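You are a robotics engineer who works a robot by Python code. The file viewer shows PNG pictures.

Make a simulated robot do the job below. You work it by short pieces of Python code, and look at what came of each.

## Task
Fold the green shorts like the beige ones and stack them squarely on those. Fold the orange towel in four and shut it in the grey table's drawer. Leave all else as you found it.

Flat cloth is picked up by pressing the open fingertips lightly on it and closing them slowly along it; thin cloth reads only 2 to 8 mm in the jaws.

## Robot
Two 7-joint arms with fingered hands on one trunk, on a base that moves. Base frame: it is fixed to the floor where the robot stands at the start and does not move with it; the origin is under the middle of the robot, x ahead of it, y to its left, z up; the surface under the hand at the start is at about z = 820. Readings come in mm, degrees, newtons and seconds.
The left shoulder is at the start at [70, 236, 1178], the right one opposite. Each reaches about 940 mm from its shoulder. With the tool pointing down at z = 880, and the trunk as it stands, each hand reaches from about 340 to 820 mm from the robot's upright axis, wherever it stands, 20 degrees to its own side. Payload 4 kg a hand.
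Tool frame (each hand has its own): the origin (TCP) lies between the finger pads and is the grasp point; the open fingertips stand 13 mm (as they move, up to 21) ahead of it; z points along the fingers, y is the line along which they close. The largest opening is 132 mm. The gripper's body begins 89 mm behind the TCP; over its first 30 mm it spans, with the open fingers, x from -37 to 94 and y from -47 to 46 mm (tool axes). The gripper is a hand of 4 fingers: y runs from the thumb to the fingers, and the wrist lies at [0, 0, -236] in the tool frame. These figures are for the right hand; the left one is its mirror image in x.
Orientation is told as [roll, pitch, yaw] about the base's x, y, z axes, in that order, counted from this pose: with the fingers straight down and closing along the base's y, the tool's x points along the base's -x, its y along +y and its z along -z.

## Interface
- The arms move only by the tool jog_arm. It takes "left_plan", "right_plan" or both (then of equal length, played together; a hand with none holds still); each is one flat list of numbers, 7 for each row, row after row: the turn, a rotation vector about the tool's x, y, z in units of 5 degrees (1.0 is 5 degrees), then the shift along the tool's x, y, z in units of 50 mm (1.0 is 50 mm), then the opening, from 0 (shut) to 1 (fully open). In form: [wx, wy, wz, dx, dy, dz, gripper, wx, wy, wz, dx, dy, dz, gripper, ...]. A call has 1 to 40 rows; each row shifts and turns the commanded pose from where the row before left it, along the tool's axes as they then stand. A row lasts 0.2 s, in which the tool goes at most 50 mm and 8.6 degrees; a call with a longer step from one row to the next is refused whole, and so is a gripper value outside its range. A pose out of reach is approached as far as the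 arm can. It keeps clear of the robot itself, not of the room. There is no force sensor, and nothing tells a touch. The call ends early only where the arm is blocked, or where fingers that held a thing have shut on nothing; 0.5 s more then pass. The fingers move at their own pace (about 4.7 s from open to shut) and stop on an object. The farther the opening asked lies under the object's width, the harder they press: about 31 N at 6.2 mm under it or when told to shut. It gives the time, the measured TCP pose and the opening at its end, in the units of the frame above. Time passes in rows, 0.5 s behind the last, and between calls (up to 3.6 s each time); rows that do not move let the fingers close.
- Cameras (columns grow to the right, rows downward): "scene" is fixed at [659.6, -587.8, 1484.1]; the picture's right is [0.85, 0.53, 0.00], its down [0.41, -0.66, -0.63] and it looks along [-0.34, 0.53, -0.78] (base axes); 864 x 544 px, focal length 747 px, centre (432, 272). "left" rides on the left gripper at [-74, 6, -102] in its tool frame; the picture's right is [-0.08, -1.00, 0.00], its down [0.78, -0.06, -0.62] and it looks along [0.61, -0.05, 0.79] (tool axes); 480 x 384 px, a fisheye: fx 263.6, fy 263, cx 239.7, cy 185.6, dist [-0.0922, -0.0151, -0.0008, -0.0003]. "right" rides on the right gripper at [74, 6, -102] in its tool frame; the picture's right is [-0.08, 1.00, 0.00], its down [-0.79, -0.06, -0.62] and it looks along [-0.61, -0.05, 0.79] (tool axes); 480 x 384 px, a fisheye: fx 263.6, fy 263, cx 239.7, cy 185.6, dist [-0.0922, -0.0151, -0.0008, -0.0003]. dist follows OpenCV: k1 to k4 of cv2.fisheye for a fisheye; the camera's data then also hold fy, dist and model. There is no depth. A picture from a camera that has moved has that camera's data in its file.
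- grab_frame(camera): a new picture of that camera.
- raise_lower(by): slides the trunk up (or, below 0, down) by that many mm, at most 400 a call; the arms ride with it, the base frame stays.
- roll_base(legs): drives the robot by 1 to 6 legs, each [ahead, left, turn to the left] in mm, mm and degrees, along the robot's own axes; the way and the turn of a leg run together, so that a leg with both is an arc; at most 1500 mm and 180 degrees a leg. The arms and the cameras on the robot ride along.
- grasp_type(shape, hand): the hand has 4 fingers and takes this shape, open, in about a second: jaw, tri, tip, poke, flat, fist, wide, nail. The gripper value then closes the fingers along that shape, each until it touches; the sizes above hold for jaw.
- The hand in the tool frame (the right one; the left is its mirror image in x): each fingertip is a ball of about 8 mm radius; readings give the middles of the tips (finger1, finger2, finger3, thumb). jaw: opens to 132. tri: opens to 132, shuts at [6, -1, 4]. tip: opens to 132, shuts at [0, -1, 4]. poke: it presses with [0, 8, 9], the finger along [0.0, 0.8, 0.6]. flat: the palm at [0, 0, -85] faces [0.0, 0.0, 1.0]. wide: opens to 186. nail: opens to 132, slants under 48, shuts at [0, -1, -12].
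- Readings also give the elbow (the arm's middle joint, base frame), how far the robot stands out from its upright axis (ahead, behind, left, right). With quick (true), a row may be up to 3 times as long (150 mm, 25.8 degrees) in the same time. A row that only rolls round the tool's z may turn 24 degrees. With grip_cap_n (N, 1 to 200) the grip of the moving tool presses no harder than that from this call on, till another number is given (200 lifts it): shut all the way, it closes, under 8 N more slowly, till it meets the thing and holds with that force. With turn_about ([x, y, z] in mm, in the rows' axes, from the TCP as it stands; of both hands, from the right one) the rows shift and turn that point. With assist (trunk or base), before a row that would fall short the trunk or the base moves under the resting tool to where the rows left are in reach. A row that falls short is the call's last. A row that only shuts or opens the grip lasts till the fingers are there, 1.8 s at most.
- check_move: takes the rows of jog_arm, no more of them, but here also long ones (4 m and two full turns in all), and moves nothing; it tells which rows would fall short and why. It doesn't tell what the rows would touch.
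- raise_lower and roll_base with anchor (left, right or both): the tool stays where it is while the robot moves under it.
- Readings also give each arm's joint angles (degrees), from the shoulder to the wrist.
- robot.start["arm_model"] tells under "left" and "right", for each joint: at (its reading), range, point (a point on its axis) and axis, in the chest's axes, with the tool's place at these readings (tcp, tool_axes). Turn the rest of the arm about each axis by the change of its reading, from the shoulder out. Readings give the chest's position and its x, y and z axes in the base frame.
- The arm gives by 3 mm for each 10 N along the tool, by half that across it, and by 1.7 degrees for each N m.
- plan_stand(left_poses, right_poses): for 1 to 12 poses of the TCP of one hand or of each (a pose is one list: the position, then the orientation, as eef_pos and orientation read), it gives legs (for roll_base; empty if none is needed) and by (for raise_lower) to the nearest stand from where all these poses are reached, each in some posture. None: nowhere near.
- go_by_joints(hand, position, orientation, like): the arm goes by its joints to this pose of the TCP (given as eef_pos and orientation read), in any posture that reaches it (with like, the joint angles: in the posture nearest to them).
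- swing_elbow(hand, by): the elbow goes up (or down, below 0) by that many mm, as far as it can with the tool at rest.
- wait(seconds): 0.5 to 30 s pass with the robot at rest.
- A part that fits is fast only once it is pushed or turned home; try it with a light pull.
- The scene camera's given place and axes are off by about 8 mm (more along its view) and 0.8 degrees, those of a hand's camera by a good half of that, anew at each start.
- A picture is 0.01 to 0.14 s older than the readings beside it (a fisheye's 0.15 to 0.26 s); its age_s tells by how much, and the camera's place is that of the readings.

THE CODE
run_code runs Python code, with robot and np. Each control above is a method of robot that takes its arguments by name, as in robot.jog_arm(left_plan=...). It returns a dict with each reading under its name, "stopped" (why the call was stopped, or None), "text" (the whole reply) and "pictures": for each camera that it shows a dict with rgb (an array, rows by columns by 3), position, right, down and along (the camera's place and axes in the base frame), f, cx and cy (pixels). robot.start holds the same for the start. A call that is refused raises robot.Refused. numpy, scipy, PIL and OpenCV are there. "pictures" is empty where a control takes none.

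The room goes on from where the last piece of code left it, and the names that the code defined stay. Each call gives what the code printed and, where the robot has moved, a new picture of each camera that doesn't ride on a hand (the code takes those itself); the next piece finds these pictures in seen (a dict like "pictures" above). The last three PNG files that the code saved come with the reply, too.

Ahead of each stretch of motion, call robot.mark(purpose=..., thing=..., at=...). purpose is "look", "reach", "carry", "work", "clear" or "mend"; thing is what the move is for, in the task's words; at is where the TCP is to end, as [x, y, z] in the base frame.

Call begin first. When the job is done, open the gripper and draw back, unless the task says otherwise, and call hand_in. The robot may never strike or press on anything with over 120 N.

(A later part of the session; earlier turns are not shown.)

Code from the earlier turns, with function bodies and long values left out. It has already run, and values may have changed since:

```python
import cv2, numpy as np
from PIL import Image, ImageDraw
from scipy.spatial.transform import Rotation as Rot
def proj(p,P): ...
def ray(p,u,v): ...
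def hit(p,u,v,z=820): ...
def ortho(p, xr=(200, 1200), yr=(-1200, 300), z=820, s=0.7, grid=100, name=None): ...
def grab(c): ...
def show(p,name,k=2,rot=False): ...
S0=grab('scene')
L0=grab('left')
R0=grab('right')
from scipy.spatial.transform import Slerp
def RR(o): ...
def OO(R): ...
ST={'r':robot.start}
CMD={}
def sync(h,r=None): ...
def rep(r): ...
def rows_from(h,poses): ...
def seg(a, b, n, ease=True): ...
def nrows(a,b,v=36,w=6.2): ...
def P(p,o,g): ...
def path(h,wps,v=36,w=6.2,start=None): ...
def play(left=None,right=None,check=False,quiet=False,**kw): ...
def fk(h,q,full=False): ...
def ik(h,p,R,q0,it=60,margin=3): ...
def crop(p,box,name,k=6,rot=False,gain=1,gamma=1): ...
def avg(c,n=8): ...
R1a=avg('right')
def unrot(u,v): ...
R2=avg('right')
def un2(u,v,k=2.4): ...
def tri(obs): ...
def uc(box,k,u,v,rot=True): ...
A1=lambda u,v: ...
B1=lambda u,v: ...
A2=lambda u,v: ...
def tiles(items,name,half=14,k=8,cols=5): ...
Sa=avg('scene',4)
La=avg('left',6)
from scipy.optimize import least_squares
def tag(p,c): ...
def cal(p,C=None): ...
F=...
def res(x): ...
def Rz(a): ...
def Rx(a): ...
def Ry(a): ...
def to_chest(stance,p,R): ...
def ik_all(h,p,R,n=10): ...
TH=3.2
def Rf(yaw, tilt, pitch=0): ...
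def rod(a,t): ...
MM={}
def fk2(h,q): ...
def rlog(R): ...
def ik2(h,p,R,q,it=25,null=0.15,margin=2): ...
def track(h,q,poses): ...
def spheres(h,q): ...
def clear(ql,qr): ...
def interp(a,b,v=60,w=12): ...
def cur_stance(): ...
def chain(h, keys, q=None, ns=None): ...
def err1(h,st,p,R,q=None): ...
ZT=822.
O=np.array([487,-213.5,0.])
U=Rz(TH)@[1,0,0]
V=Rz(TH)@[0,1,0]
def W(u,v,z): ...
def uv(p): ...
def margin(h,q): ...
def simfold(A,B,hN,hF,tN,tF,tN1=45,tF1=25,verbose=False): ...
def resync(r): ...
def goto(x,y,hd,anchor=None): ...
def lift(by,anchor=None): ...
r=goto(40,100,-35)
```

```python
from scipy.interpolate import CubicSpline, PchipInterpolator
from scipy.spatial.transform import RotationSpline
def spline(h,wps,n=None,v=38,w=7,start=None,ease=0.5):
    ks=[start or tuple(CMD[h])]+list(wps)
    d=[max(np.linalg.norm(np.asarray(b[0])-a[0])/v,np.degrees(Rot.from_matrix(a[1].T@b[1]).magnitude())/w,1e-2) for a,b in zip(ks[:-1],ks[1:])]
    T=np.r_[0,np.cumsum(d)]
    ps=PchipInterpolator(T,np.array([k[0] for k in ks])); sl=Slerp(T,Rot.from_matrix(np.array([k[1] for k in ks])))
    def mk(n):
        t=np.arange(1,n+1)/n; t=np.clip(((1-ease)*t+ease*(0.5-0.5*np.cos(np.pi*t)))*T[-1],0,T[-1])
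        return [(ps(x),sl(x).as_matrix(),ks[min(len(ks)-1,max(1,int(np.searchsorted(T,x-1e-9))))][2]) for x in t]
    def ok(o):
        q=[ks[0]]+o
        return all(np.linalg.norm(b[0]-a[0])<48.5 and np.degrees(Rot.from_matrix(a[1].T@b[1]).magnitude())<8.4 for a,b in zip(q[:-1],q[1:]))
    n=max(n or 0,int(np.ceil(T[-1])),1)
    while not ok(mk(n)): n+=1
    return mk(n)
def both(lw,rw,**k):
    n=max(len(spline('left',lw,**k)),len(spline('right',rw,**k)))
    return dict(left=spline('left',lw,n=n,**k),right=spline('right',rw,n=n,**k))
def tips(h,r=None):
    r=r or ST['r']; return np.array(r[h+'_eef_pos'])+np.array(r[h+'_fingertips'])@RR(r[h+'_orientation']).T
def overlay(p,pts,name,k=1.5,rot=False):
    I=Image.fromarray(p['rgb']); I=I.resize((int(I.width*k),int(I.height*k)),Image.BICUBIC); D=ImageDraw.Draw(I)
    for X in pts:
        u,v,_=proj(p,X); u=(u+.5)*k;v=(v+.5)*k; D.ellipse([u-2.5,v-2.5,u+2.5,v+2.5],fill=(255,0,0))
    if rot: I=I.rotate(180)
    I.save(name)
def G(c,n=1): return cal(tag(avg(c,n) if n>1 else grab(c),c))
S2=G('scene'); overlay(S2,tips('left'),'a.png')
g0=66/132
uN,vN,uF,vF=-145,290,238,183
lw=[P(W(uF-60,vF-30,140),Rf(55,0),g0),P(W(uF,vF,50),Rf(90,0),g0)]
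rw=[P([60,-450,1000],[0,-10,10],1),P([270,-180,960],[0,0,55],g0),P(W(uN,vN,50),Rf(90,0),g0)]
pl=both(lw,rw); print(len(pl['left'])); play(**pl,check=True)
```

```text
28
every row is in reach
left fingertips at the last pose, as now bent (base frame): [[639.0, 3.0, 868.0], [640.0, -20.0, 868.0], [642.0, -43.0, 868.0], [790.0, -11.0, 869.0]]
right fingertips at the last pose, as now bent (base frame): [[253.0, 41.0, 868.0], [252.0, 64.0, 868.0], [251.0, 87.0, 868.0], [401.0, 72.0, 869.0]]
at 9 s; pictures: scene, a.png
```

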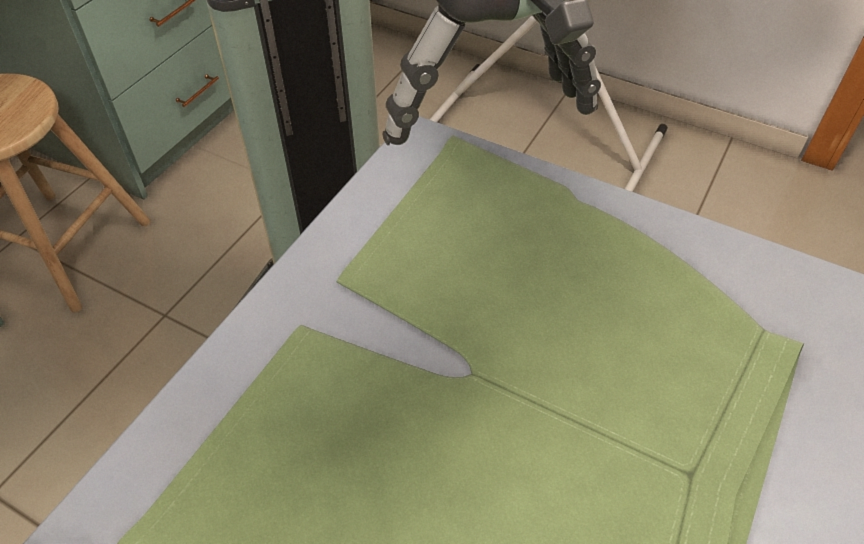

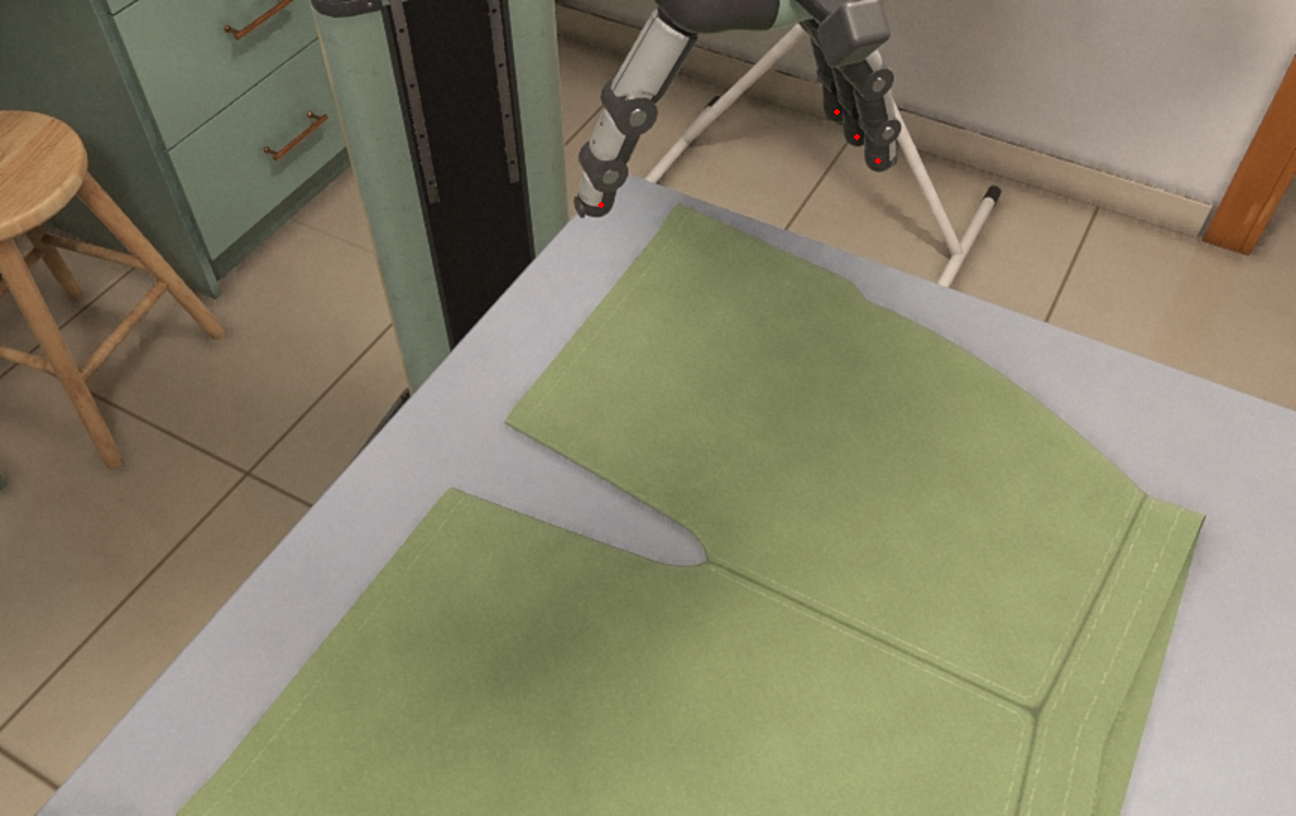

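```python
r=play(**pl)
print(r['left_fingertips'],r['right_fingertips'])
La2=G('left',3);Ra2=G('right',3)
def below(h,z):
    t=tips(h).copy(); t[:,2]=z; return t
overlay(La2,np.r_[tips('left'),below('left',ZT+4)],'a.png',2,True); overlay(Ra2,np.r_[tips('right'),below('right',ZT+4)],'b.png',2,True)
S3=G('scene'); overlay(S3,np.r_[tips('left'),tips('right')],'c.png')
```

```text
t 18.1 stopped: None
  left [714.1, -14.8, 872.5] [0.2, 0.2, 93.3] w 65.3 elb [581.0, 213.0, 1305.1] q [94.2, 34.5, -120.9, 72.8, -63.3, 11.5, -10.8] | cmd err [-0.3  2.7  0.5]
  right [326.6, 69.3, 872.9] [0.0, 0.1, 93.2] w 65.6 elb [303.0, -186.0, 1303.0] q [92.9, -22.5, -112.6, 104.9, -66.6, -3.5, -2.9] | cmd err [0.6 1.3 0.9]
  base [38.4, 94.2, -35.6] chest [44.4, 96.5, 1298.7]
[[-23.4, 41.5, 5.1], [0.0, 41.7, 5.1], [23.2, 41.3, 4.6], [0.6, -41.8, 2.8]] [[23.0, 40.7, 4.9], [0.6, 41.0, 4.4], [-22.2, 41.6, 5.6], [0.1, -43.2, 2.6]]
at 18 s; pictures: scene, a.png, b.png, c.png
```

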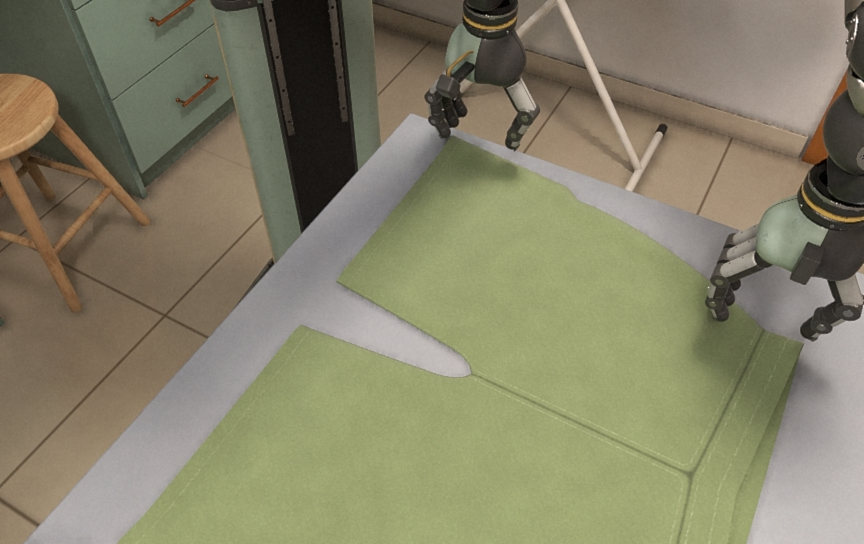

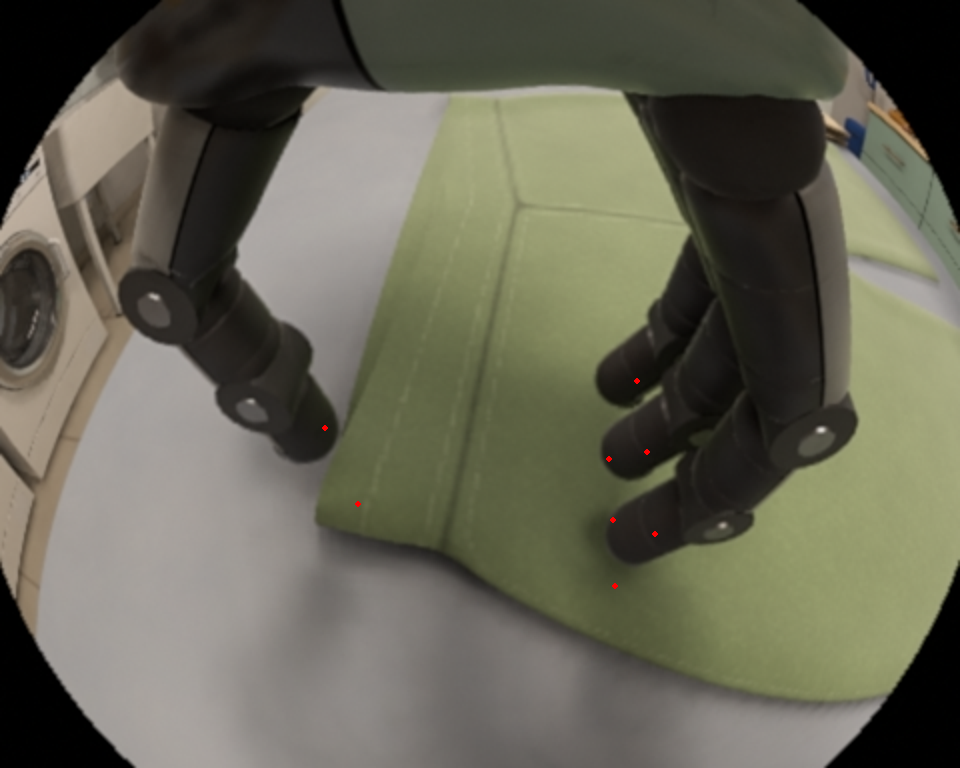

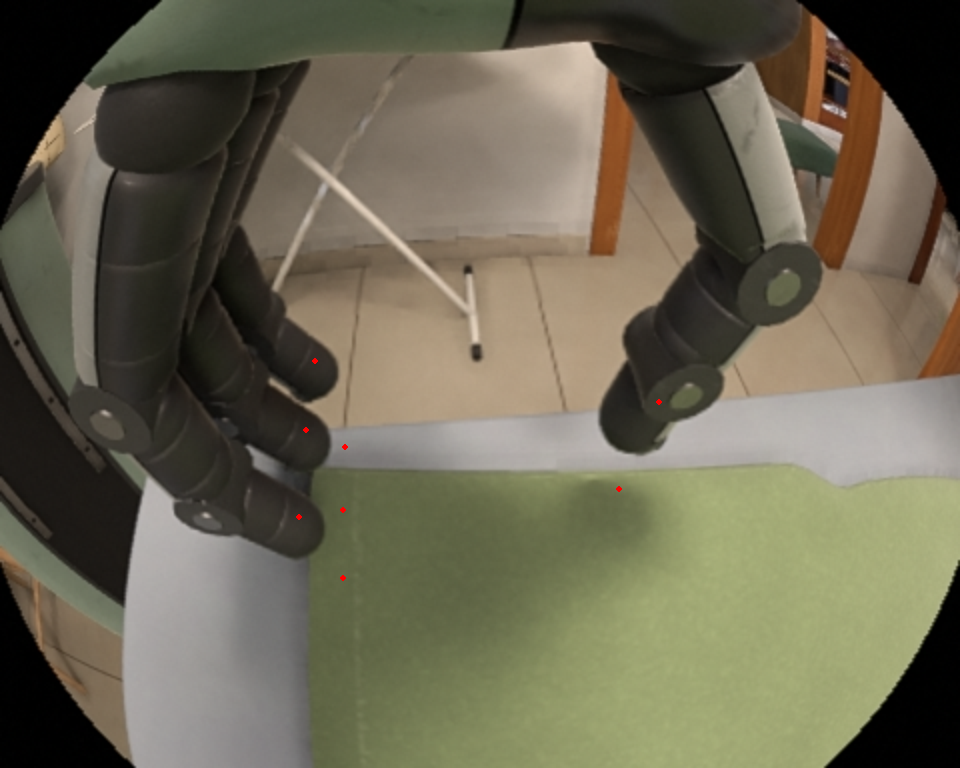

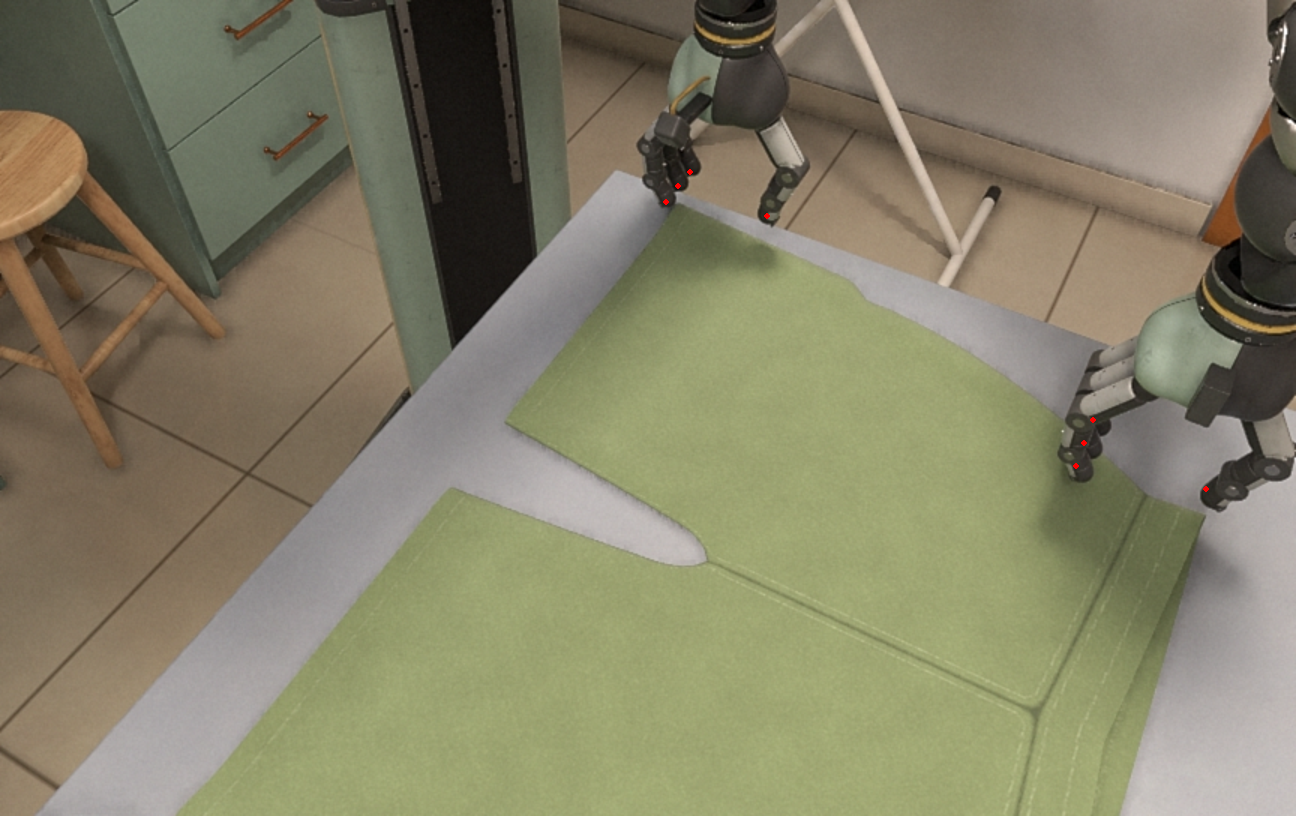

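```python
def ur(u,v,k=2): return (479.5-u/k,383.5-v/k)
def nr(u,v,k=2): return (u/k-.5,v/k-.5)
rnow=ST['r']
KN=[(S0,(571,157.5),tips('left',robot.start)[3],'a0')]
tl=tips('left');tr=tips('right')
for X,uv_ in zip(tl,[ur(637,533),ur(630,450),ur(622,378),ur(305,430)]): KN.append((La2,uv_,X,None))
for X,uv_ in zip(tr,[ur(294,528),ur(300,441),ur(312,373),ur(633,420)]): KN.append((Ra2,uv_,X,None))
t0l=tips('left',robot.start);t0r=tips('right',robot.start)
KN+= [(L0,nr(203,236),t0l[0],None),(L0,nr(757,345),t0l[3],None),(R0,nr(780,240),t0r[0],None),(R0,nr(218,356),t0r[3],None)]
KN+= [(S3,nr(1215,497,1.5),tl[3],'L2'),(S3,nr(1080,470,1.5),tl[2],'L2'),(S3,nr(768,216,1.5),tr[3],'R2'),(S3,nr(667,200,1.5),tr[0],'R2')]
F2={k:list(v) for k,v in F.items()}
F2['LW'].append((La2,ur(315,522))); F2['LHO'].append((Ra2,ur(312,467))); F2['LN'].append((Ra2,ur(795,465)))
F2['seam']=[(Sa,(691,474)),(La2,ur(519,206))]; F2['band']=[(Sa,(763.5,330)),(La2,ur(447,552))]
names=list(F2)
shots={'a0':[L0,La],'r0':[R0],'r1':[R1a],'r2':[R2],'L2':[La2],'R2':[Ra2]}; sk=list(shots)
def sh(p):
    for i,k in enumerate(sk):
        if any(p is q for q in shots[k]): return i
    return None
def res(x):
    C={'scene':x[0:6],'left':x[6:12],'right':x[12:18]}; zt=x[18]; out=[]; off=x[19:19+3*len(sk)].reshape(-1,3); b=19+3*len(sk)
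    for i,n in enumerate(names):
        X=np.array([x[b+2*i],x[b+1+2*i],zt+(0 if n[0]=='T' else 5)])
        for p,uv_ in F2[n]:
            j=sh(p); u,v,_=proj(cal(p,C),X-(off[j] if j is not None else 0)); s=1.3 if p['cam']=='scene' else 1.2
            out+=[(u-uv_[0])/s,(v-uv_[1])/s]
    for p,uv_,X,k in KN:
        u,v,_=proj(cal(p,C),X+(off[sk.index(k)] if k else 0)); out+=[(u-uv_[0])/2,(v-uv_[1])/2]
    out+=list(x[0:6]/[5,5,8,.5,.5,.5])+list(x[6:12]/[3,3,4,.4,.4,.4])+list(x[12:18]/[3,3,4,.4,.4,.4])+[(zt-820)/5]+list(off.ravel()/2.5)
    return np.array(out)
x0=np.r_[np.zeros(18),820,np.zeros(3*len(sk)),np.concatenate([hit(F2[n][0][0],*F2[n][0][1])[:2] for n in names])]
so=least_squares(res,x0,loss='soft_l1'); x=so.x; b=19+3*len(sk)
np.set_printoptions(suppress=True,linewidth=160)
print(x[:18].reshape(3,6).round(2),x[18]); print(dict(zip(sk,x[19:b].reshape(-1,3).round(1))));print({n:x[b+2*i:b+2+2*i].round(1) for i,n in enumerate(names)}); print(res(x).round(1))
CAL={'scene':x[0:6],'left':x[6:12],'right':x[12:18]}
overlay(cal(La2),np.r_[tips('left'),below('left',x[18]+4)],'a.png',2,True); overlay(cal(Ra2),np.r_[tips('right'),below('right',x[18]+4)],'b.png',2,True)
```

```text
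[[ 4.75 -3.4  -2.27  0.25  0.2  -0.05]
 [-4.48  4.16  0.51 -0.24  0.19  1.06]
 [-2.    2.71  4.01 -0.05 -0.43 -0.07]] 822.0383002098104
{'a0': array([-0.8, -3.9,  0. ]), 'r0': array([ 0.3,  2. , -1.2]), 'r1': array([ 0.4, -1. , -1.2]), 'r2': array([-0.1, -0.3, -0.1]), 'L2': array([ 0.4, -1.1,  0.1]), 'R2': array([-0.8,  3.4,  1.2])}
{'crotch': array([ 483.8, -218.7]), 'LHO': array([273.1,  88.8]), 'LHI': array([ 291.7, -195. ]), 'RHI': array([ 295.3, -262.7]), 'RHO': array([ 307.7, -541.6]), 'TNL': array([196.7, 105.4]), 'LW': array([764. ,  -5.4]), 'LN': array([449.6,  81.4]), 'RN': array([ 476.5, -517.7]), 'TFR': array([ 946.3, -894.1]), 'seam': array([ 712.2, -202.2]), 'band': array([720.3,  -2.6])}
[ 0.4  0.   0.2  0.7 -0.6  0.9  0.4 -1.1  0.1  0.6 -0.  -0.   0.   0.1 -0.3 -0.2 -0.1  0.7  0.6  0.1 -1.1 -0.2 -0.  -0.1  0.1 -0.1 -0.1  4.8 -0.2 -2.  -0.
 -0.5  0.1  0.3  0.1  0.4 -0.1  0.3 -0.2 -0.1  0.3  0.2  0.2 -0.  -0.2 -0.1  0.3 -0.3 -0.2  0.9 -0.5 -0.5  0.3  0.1 -0.3  0.2 -0.6 -0.7 -0.6 -0.4 -0.2 -0.4
 -0.5  0.2 -0.3  0.  -0.4 -0.8  0.4 -0.9 -2.2  0.8  0.9  1.7  0.   0.5  0.9  0.6  0.6 -0.7  0.  -1.   0.9  0.1  0.6 -1.1  0.2 -0.6  0.9 -0.7 -0.3  0.5  0.4
 -0.1 -1.5  1.4  0.1 -0.6  0.5  2.6 -0.7  0.9  1.  -0.1 -1.1 -0.2  0.4 -0.3 -1.5  0.   0.1  0.8 -0.5  0.1 -0.4 -0.5 -0.  -0.1 -0.   0.2 -0.4  0.  -0.3  1.4
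  0.5]
at 18 s; pictures: a.png, b.png
```

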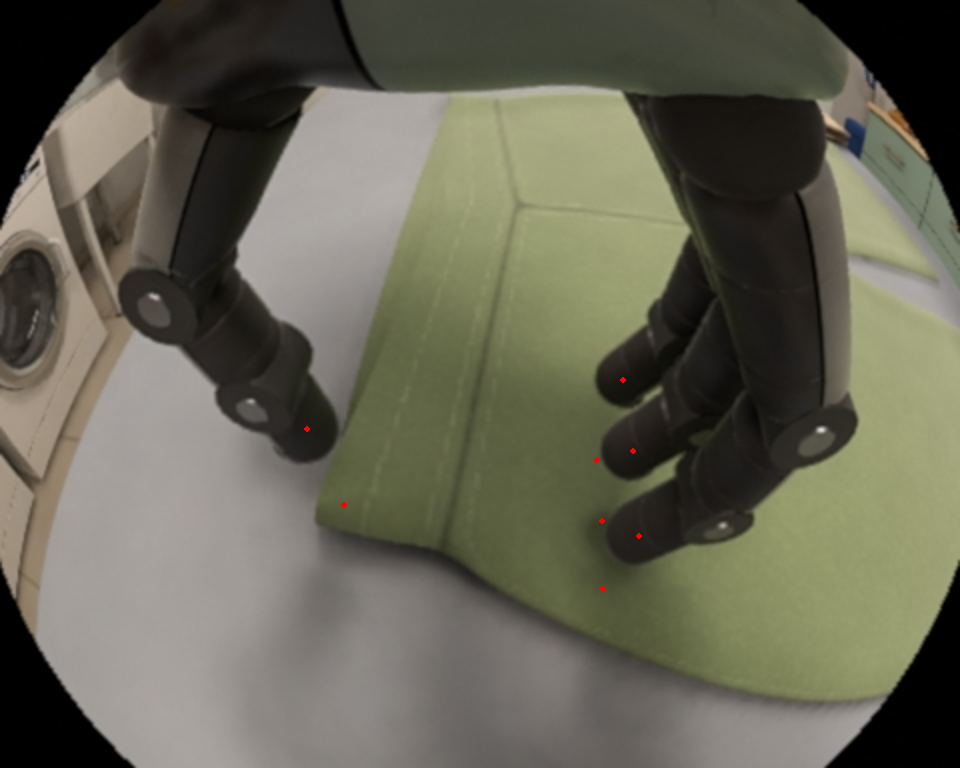

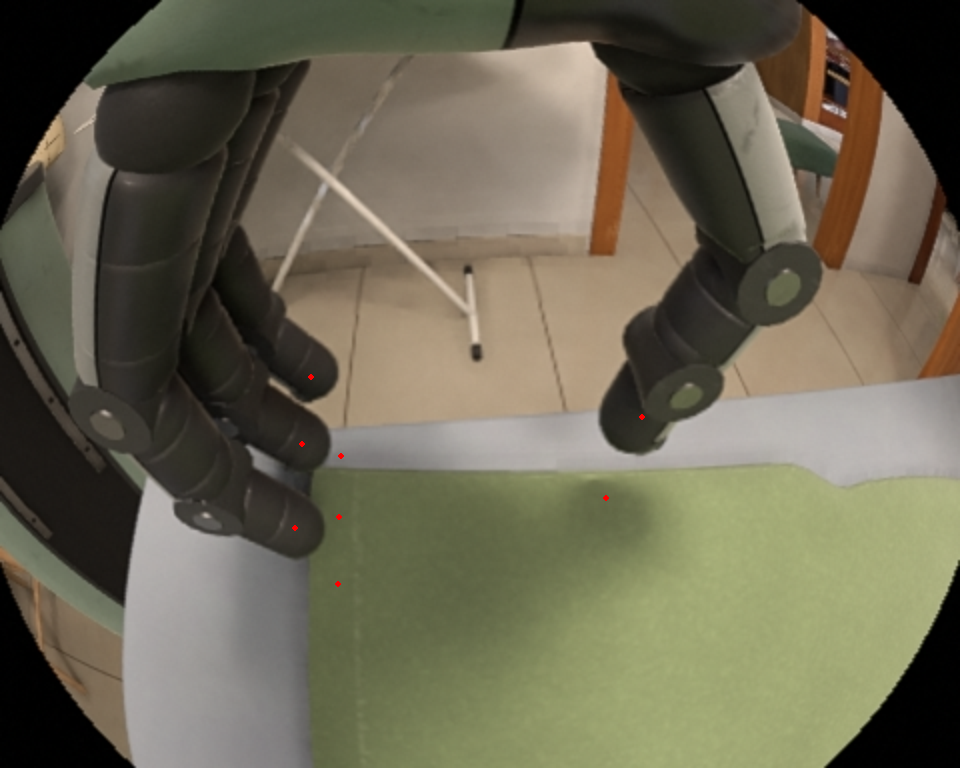

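```python
print('RW',hit(cal(R0),286.5,291.5,827),uv(hit(cal(R0),286.5,291.5,827)))
uN,vN,uF,vF=-143,277,233,166
RG=Rf(90,0,1.6)
pl=both([P(W(uF,vF,30),RG,g0),P(W(uF,vF,17),RG,g0)],[P(W(uN,vN,30),RG,g0),P(W(uN,vN,17),RG,g0)],v=10)
r=play(**pl)
print(r['left_fingertips'],r['right_fingertips'])
def views(n=2,k=2):
    l=G('left',n);r_=G('right',n)
    I=Image.new('RGB',(int(960*k*.75),int(384*k*.75)))
    for i,p in enumerate([l,r_]): I.paste(Image.fromarray(p['rgb']).resize((int(480*k*.75),int(384*k*.75)),Image.LANCZOS).rotate(180),(int(i*480*k*.75),0))
    I.save('v.png'); return l,r_
l_,r_=views()
```

```text
RW [ 793.04177996 -398.31761641  827.        ] [ 295.2 -201.6]
t 19.3 stopped: None
  left [709.7, -32.3, 839.5] [1.7, 0.1, 93.3] w 65.3 elb [577.0, 186.9, 1282.1] q [89.9, 30.1, -121.2, 66.2, -61.0, 13.4, -11.7] | cmd err [-0.7  2.5  0.5]
  right [329.1, 55.2, 840.3] [1.6, 0.2, 93.3] w 65.6 elb [298.9, -198.9, 1266.1] q [86.3, -20.2, -114.6, 100.6, -68.1, -6.3, -8.9] | cmd err [0.3 0.1 1.3]
  base [38.4, 94.2, -35.6] chest [44.3, 96.3, 1299.0]
[[-23.4, 41.5, 5.1], [0.0, 41.7, 5.1], [23.2, 41.3, 4.6], [0.6, -41.8, 2.8]] [[23.0, 40.7, 4.9], [0.6, 41.0, 4.4], [-22.2, 41.6, 5.6], [0.1, -43.2, 2.6]]
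at 19 s; pictures: scene, v.png
```

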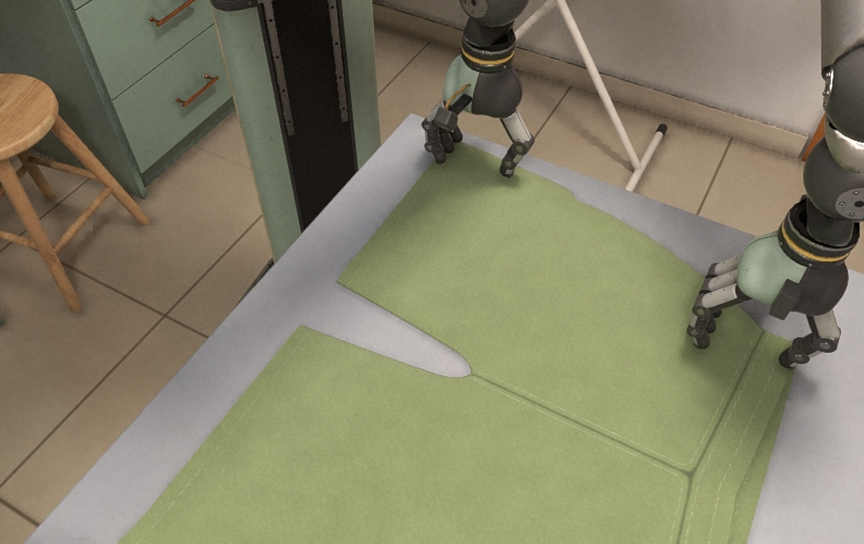

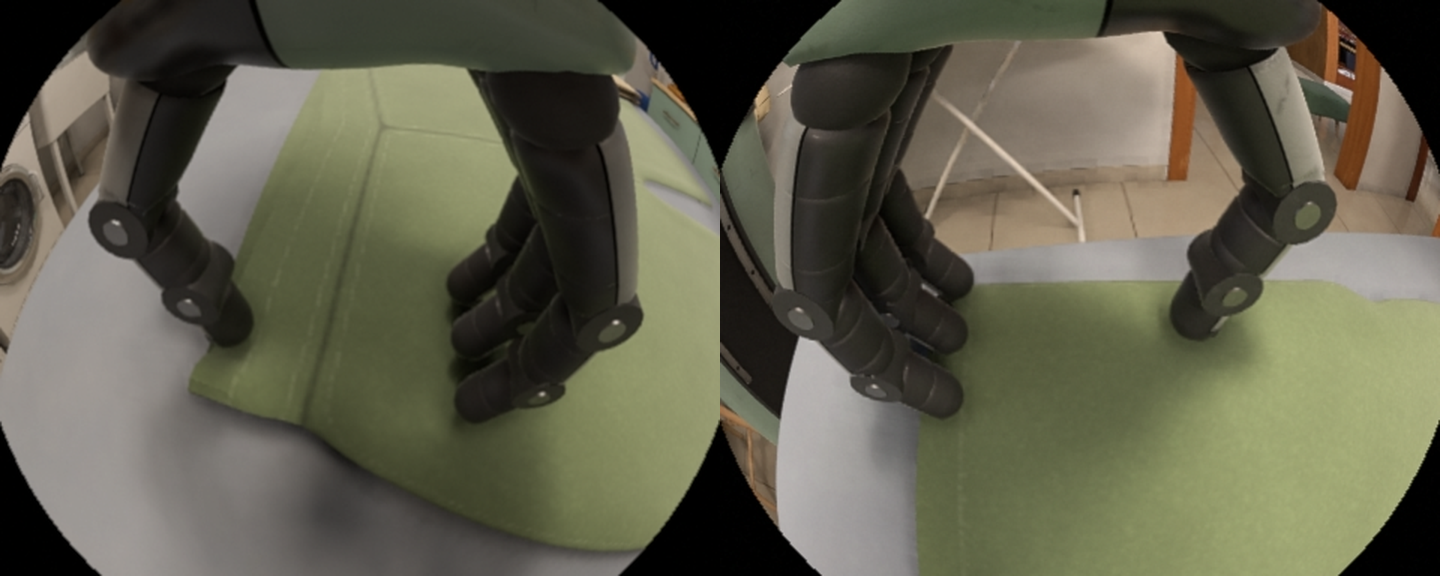

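```python
r=play(left=[P(W(uF,vF,13),RG,g0)],right=[P(W(uN,vN,13),RG,g0)])
print(r['left_fingertips'],r['right_fingertips'])
l_,r_=views()
```

```text
t 19.9 stopped: None
  left [710.7, -32.3, 837.8] [1.4, 0.2, 93.3] w 64.9 elb [575.8, 186.1, 1281.1] q [89.5, 29.9, -121.2, 65.7, -60.7, 13.2, -11.8] | cmd err [0.3 2.5 2.8]
  right [329.1, 55.8, 838.9] [1.1, 0.3, 93.3] w 65.3 elb [299.1, -197.9, 1264.9] q [86.1, -20.3, -114.9, 100.6, -67.9, -6.9, -8.8] | cmd err [0.3 0.7 3.9]
  base [38.3, 94.2, -35.6] chest [43.1, 96.6, 1299.1]
[[-23.4, 41.5, 5.1], [0.0, 41.7, 5.1], [23.2, 41.3, 4.6], [0.6, -41.5, 3.2]] [[23.0, 40.7, 4.9], [0.6, 41.0, 4.4], [-22.2, 41.6, 5.6], [-0.3, -41.6, 3.9]]
at 20 s; pictures: scene, v.png
```

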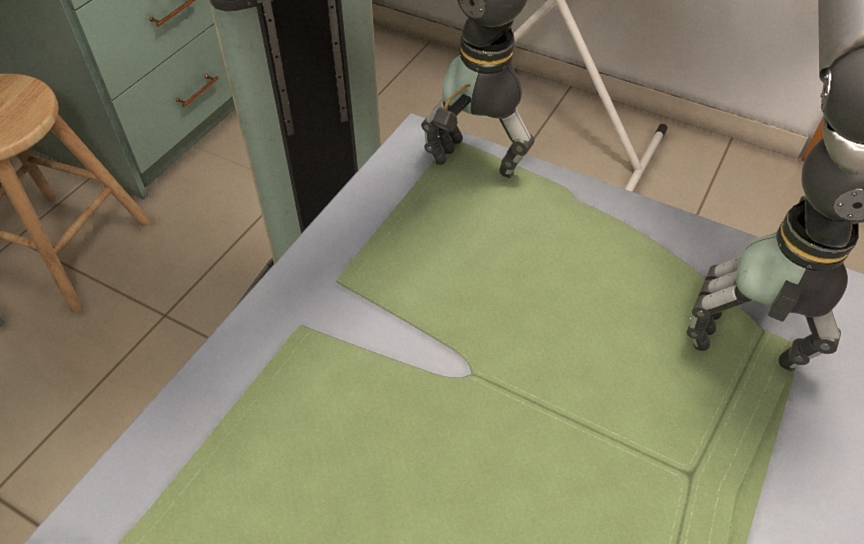

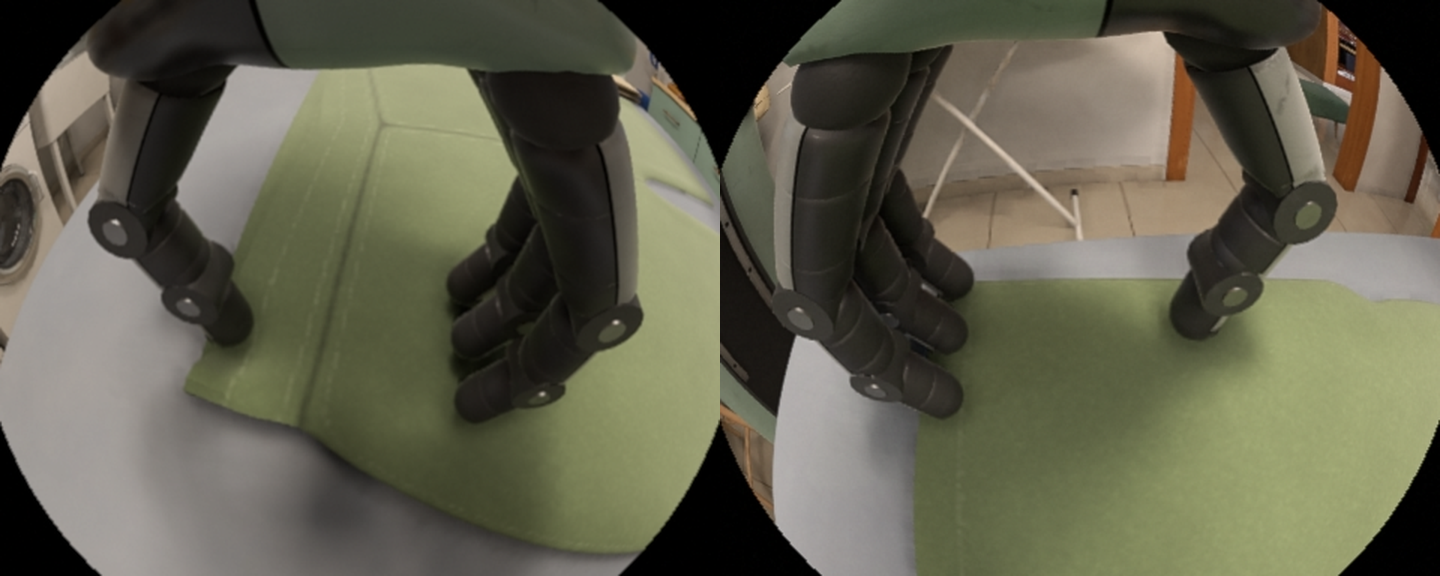

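```python
RG=Rf(90,0,0.5)
def closing(h,p1,R,w0,step=5.0,hold=4):
    p0=CMD[h][0]; ws=list(np.arange(w0-step,11,-step)); n=len(ws)+2; out=[]
    for i in range(n+hold):
        s=min(1,(i+1)/n); out.append((p0+(np.asarray(p1)-p0)*s,R,ws[i]/132 if i<len(ws) else 0.))
    return out
robot.mark(purpose='reach',thing='left edge of the green shorts',at=[float(v) for v in W(uN+18,vN,13).round()])
r=play(left=closing('left',W(uF-18,vF,13),RG,66),right=closing('right',W(uN+18,vN,13.5),RG,66))
print(r['left_fingertips'],r['right_fingertips'])
l_,r_=views()
```

```text
t 23.6 stopped: None
  left [693.2, -33.7, 838.8] [0.5, 0.2, 93.4] w 0.0 elb [578.0, 195.0, 1284.1] q [90.0, 31.5, -120.1, 71.6, -61.0, 9.5, -8.4] | cmd err [0.8 2.1 3.8]
  right [346.9, 56.8, 839.6] [0.9, 0.0, 93.2] w 2.9 elb [299.0, -198.9, 1259.9] q [85.1, -20.1, -113.7, 97.2, -68.9, -6.5, -12.0] | cmd err [0.2 0.7 4.1]
  base [38.4, 94.2, -35.6] chest [43.6, 96.6, 1299.1]
[[-22.7, -13.2, -3.1], [-0.3, 12.5, 6.6], [23.8, -14.0, -3.5], [-0.2, 1.9, 0.9]] [[22.7, 0.5, 1.1], [0.2, 15.9, 6.1], [-22.4, -3.9, -1.9], [-0.6, 2.3, -3.4]]
at 24 s; pictures: scene, v.png
```

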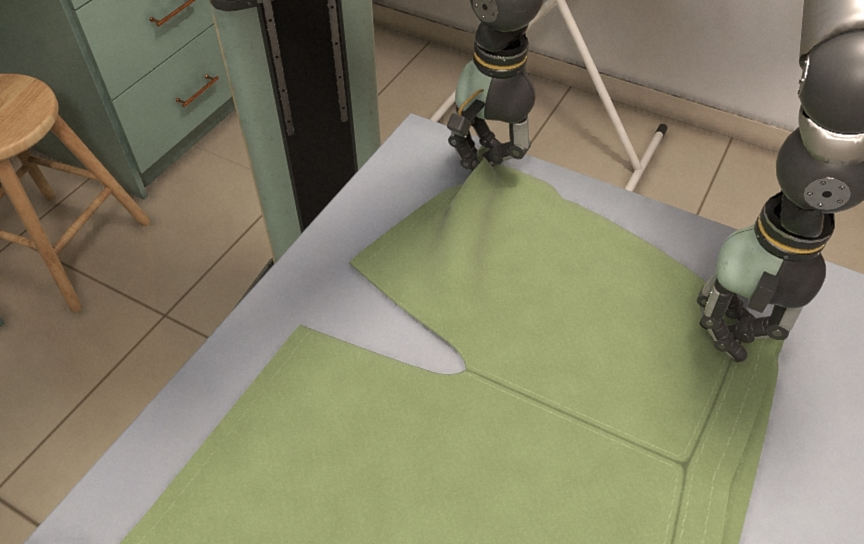

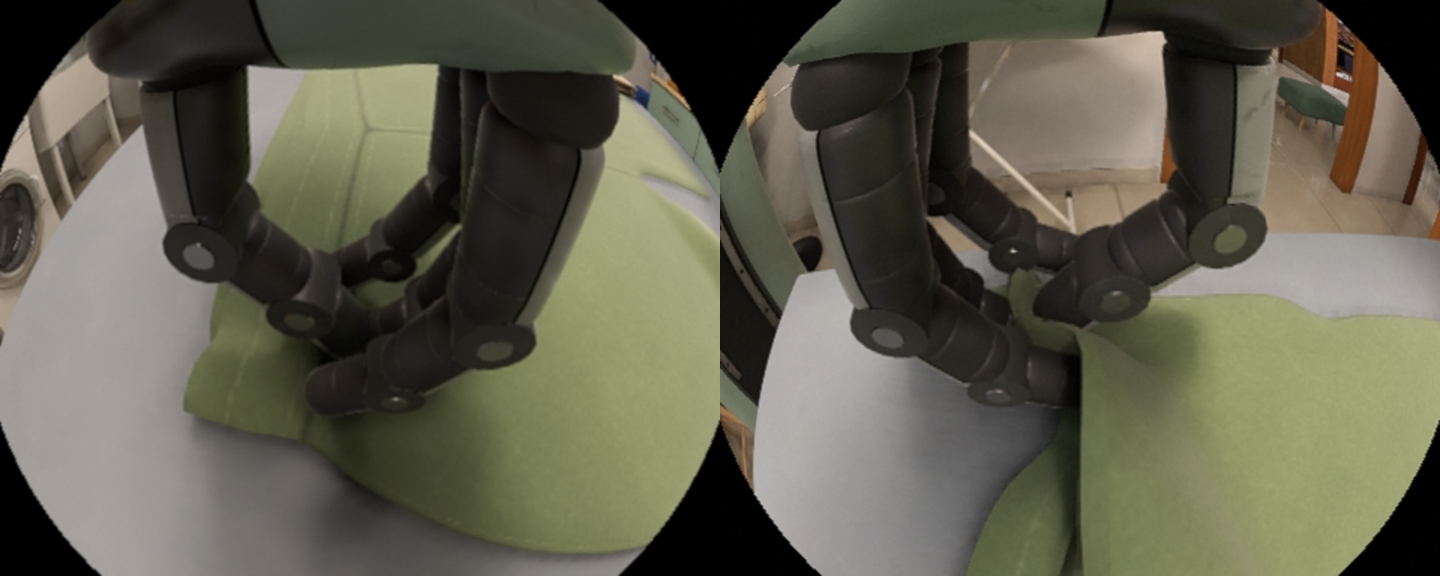

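```python
crop(l_,(170,70,380,230),'a.png',5,True,gamma=0.6)
crop(r_,(170,70,380,230),'b.png',5,True,gamma=0.6)
S4=G('scene',3); crop(S4,(640,240,850,420),'c.png',5,gamma=0.7)
```

```text
at 26 s; pictures: a.png, b.png, c.png
```

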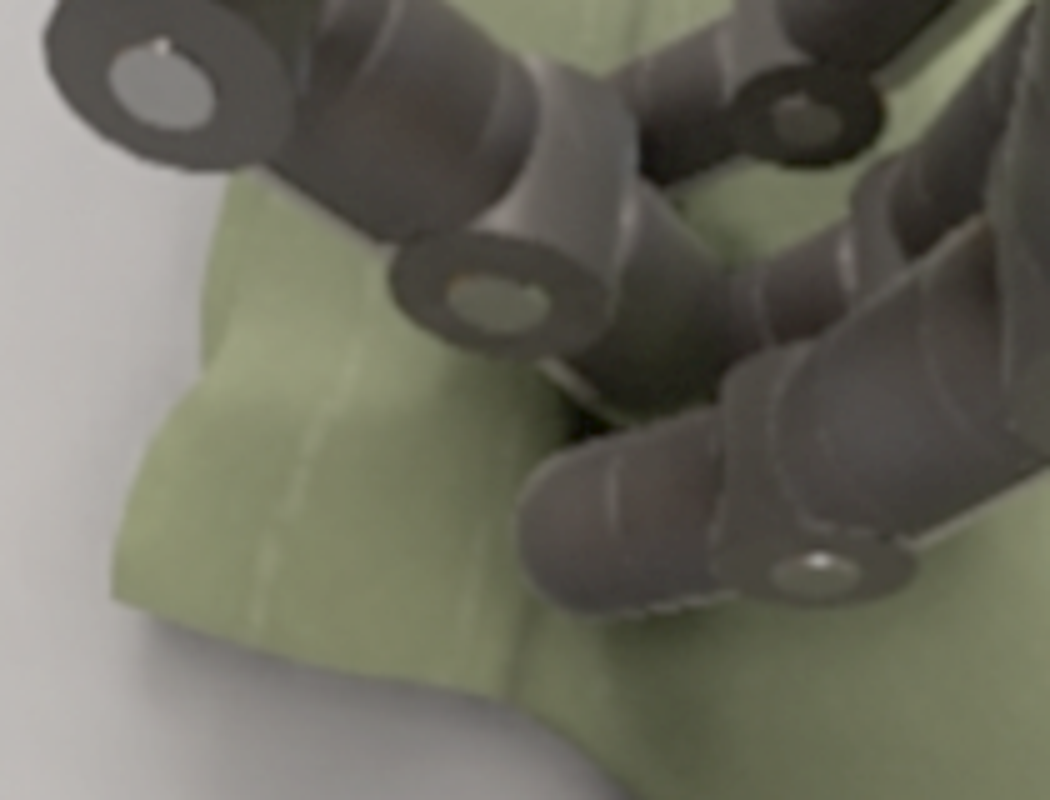

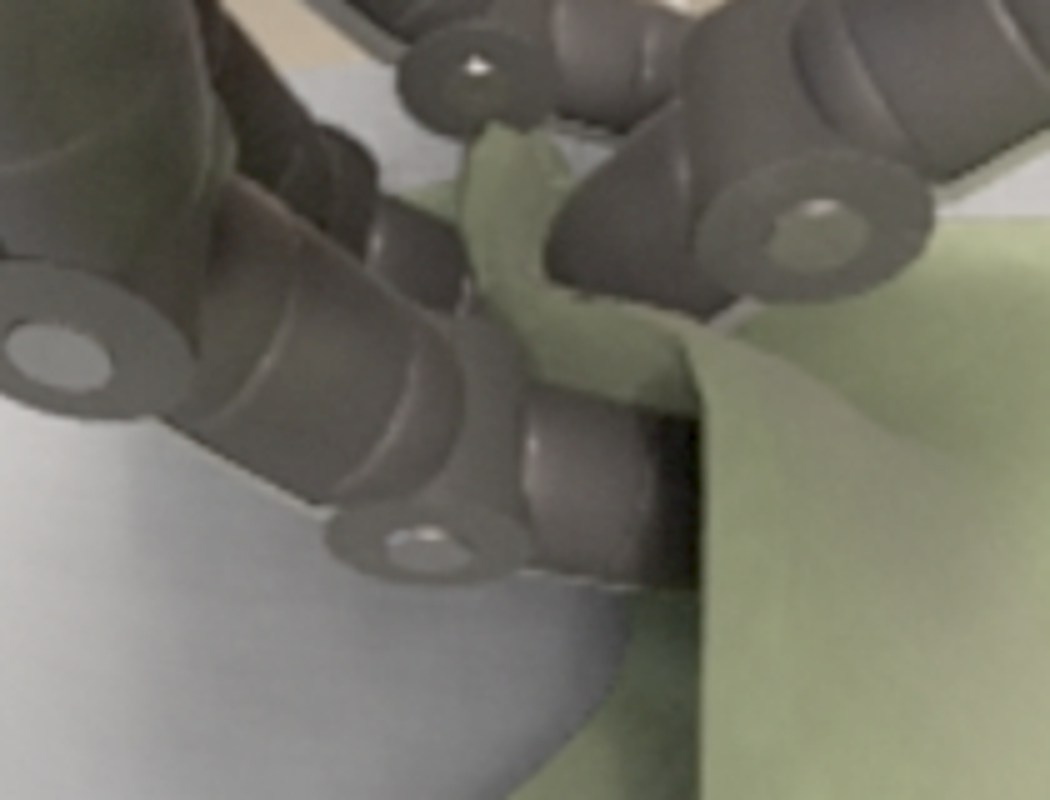

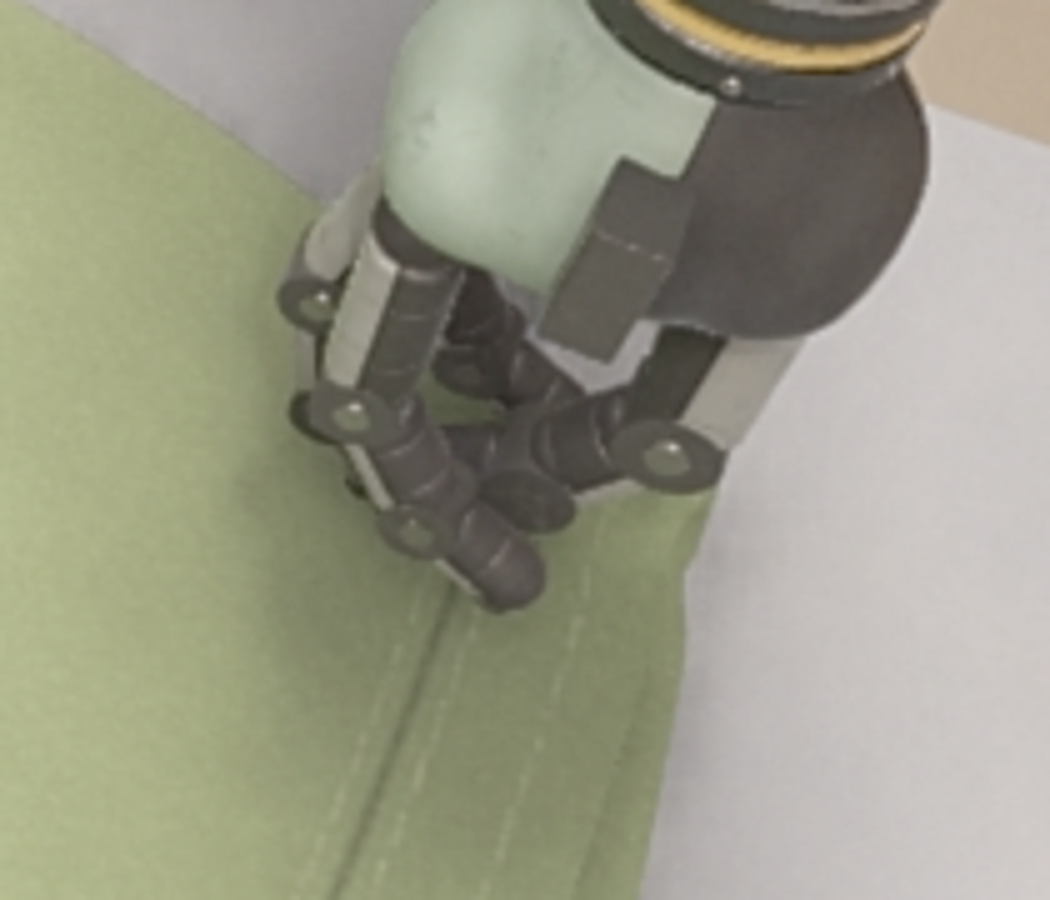

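```python
print('corner at start',tri([(cal(Sa),(803.4,343.2)),(cal(La2),ur(315,522))]))
print('band at start',tri([(cal(Sa),(763.5,330)),(cal(La2),ur(447,552))]))
bx=(170,70,380,230)
for nm,q in [('corner',(112,597)),('band',(510,693)),('edge',(640,790))]:
    for z in [826,834]: X=hit(l_,*uc(bx,5,*q),z); print(nm,z,X.round(1),uv(X))
ortho(S4,xr=(180,860),yr=(-600,150),z=826,s=1.3,grid=50,name='c.png')
```

```text
corner at start (array([761.3,  -2.4, 832.8]), [0.1, 0.1])
band at start (array([720.5,  -1.9, 825.7]), [0.7, 0.7])
corner 826 [746.7   0.8 826. ] [271.2 199.4]
corner 834 [742.1   3.2 834. ] [266.8 202.1]
band 826 [703.3   2.1 826. ] [228.  203.2]
band 834 [701.8   4.4 834. ] [226.6 205.6]
edge 826 [690.    9.8 826. ] [215.2 211.7]
edge 834 [689.4  11.7 834. ] [214.7 213.5]
at 26 s; pictures: c.png
```

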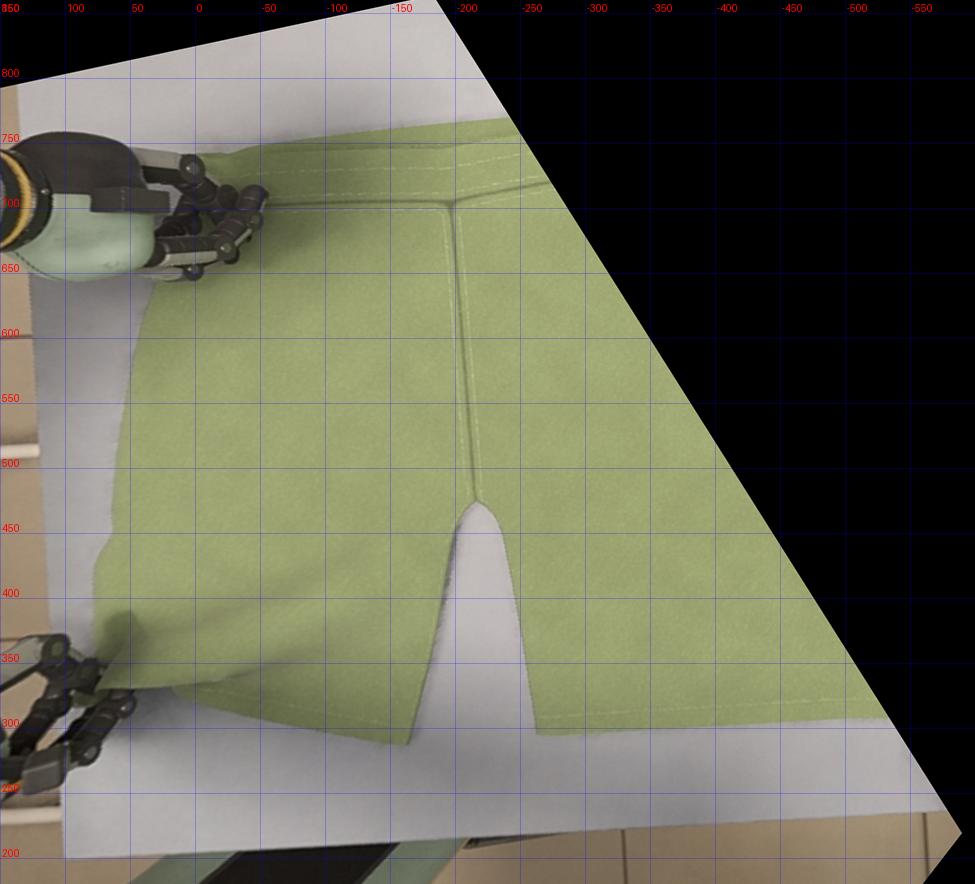

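```python
robot.mark(purpose='mend',thing='left waist corner of the green shorts',at=[float(v) for v in W(238,183,12).round()])
RG2=Rf(0,-2)
pl=spline('left',[P(W(218,168,38),Rf(75,0),g0),P(W(236,181,42),Rf(10,-2),g0),P(W(238,181,24),RG2,g0)])
r=play(left=pl,check=True)
if 'every' in r['text']:
    r=play(left=pl); print(r['left_fingertips'])
    l_=G('left',3); overlay(l_,np.r_[below('left',ZT+2)],'a.png',2,True)
```

```text
every row is in reach
left fingertips at the last pose, as now bent (base frame): [[738.0, -30.0, 849.0], [713.0, -5.0, 838.0], [692.0, -34.0, 850.0], [714.0, -15.0, 845.0]]
t 28.9 stopped: None
  left [714.2, -17.5, 847.2] [-2.1, 0.1, 3.0] w 65.6 elb [580.0, 209.1, 1302.9] q [94.7, 33.5, -127.4, 73.4, -55.1, 13.4, -98.2] | cmd err [-0.3  2.   1.2]
  right [347.3, 56.5, 840.3] [0.9, -0.1, 93.2] w 0.0 elb [299.0, -200.1, 1258.9] q [85.4, -20.0, -113.3, 97.5, -69.1, -6.3, -11.8] | cmd err [0.6 0.4 4.8]
  base [38.3, 94.2, -35.6] chest [44.0, 96.6, 1296.5]
[[-22.0, 40.9, 4.6], [0.0, 40.7, 4.8], [23.9, 41.0, 4.6], [1.0, -42.3, 3.9]]
at 29 s; pictures: scene, a.png
```

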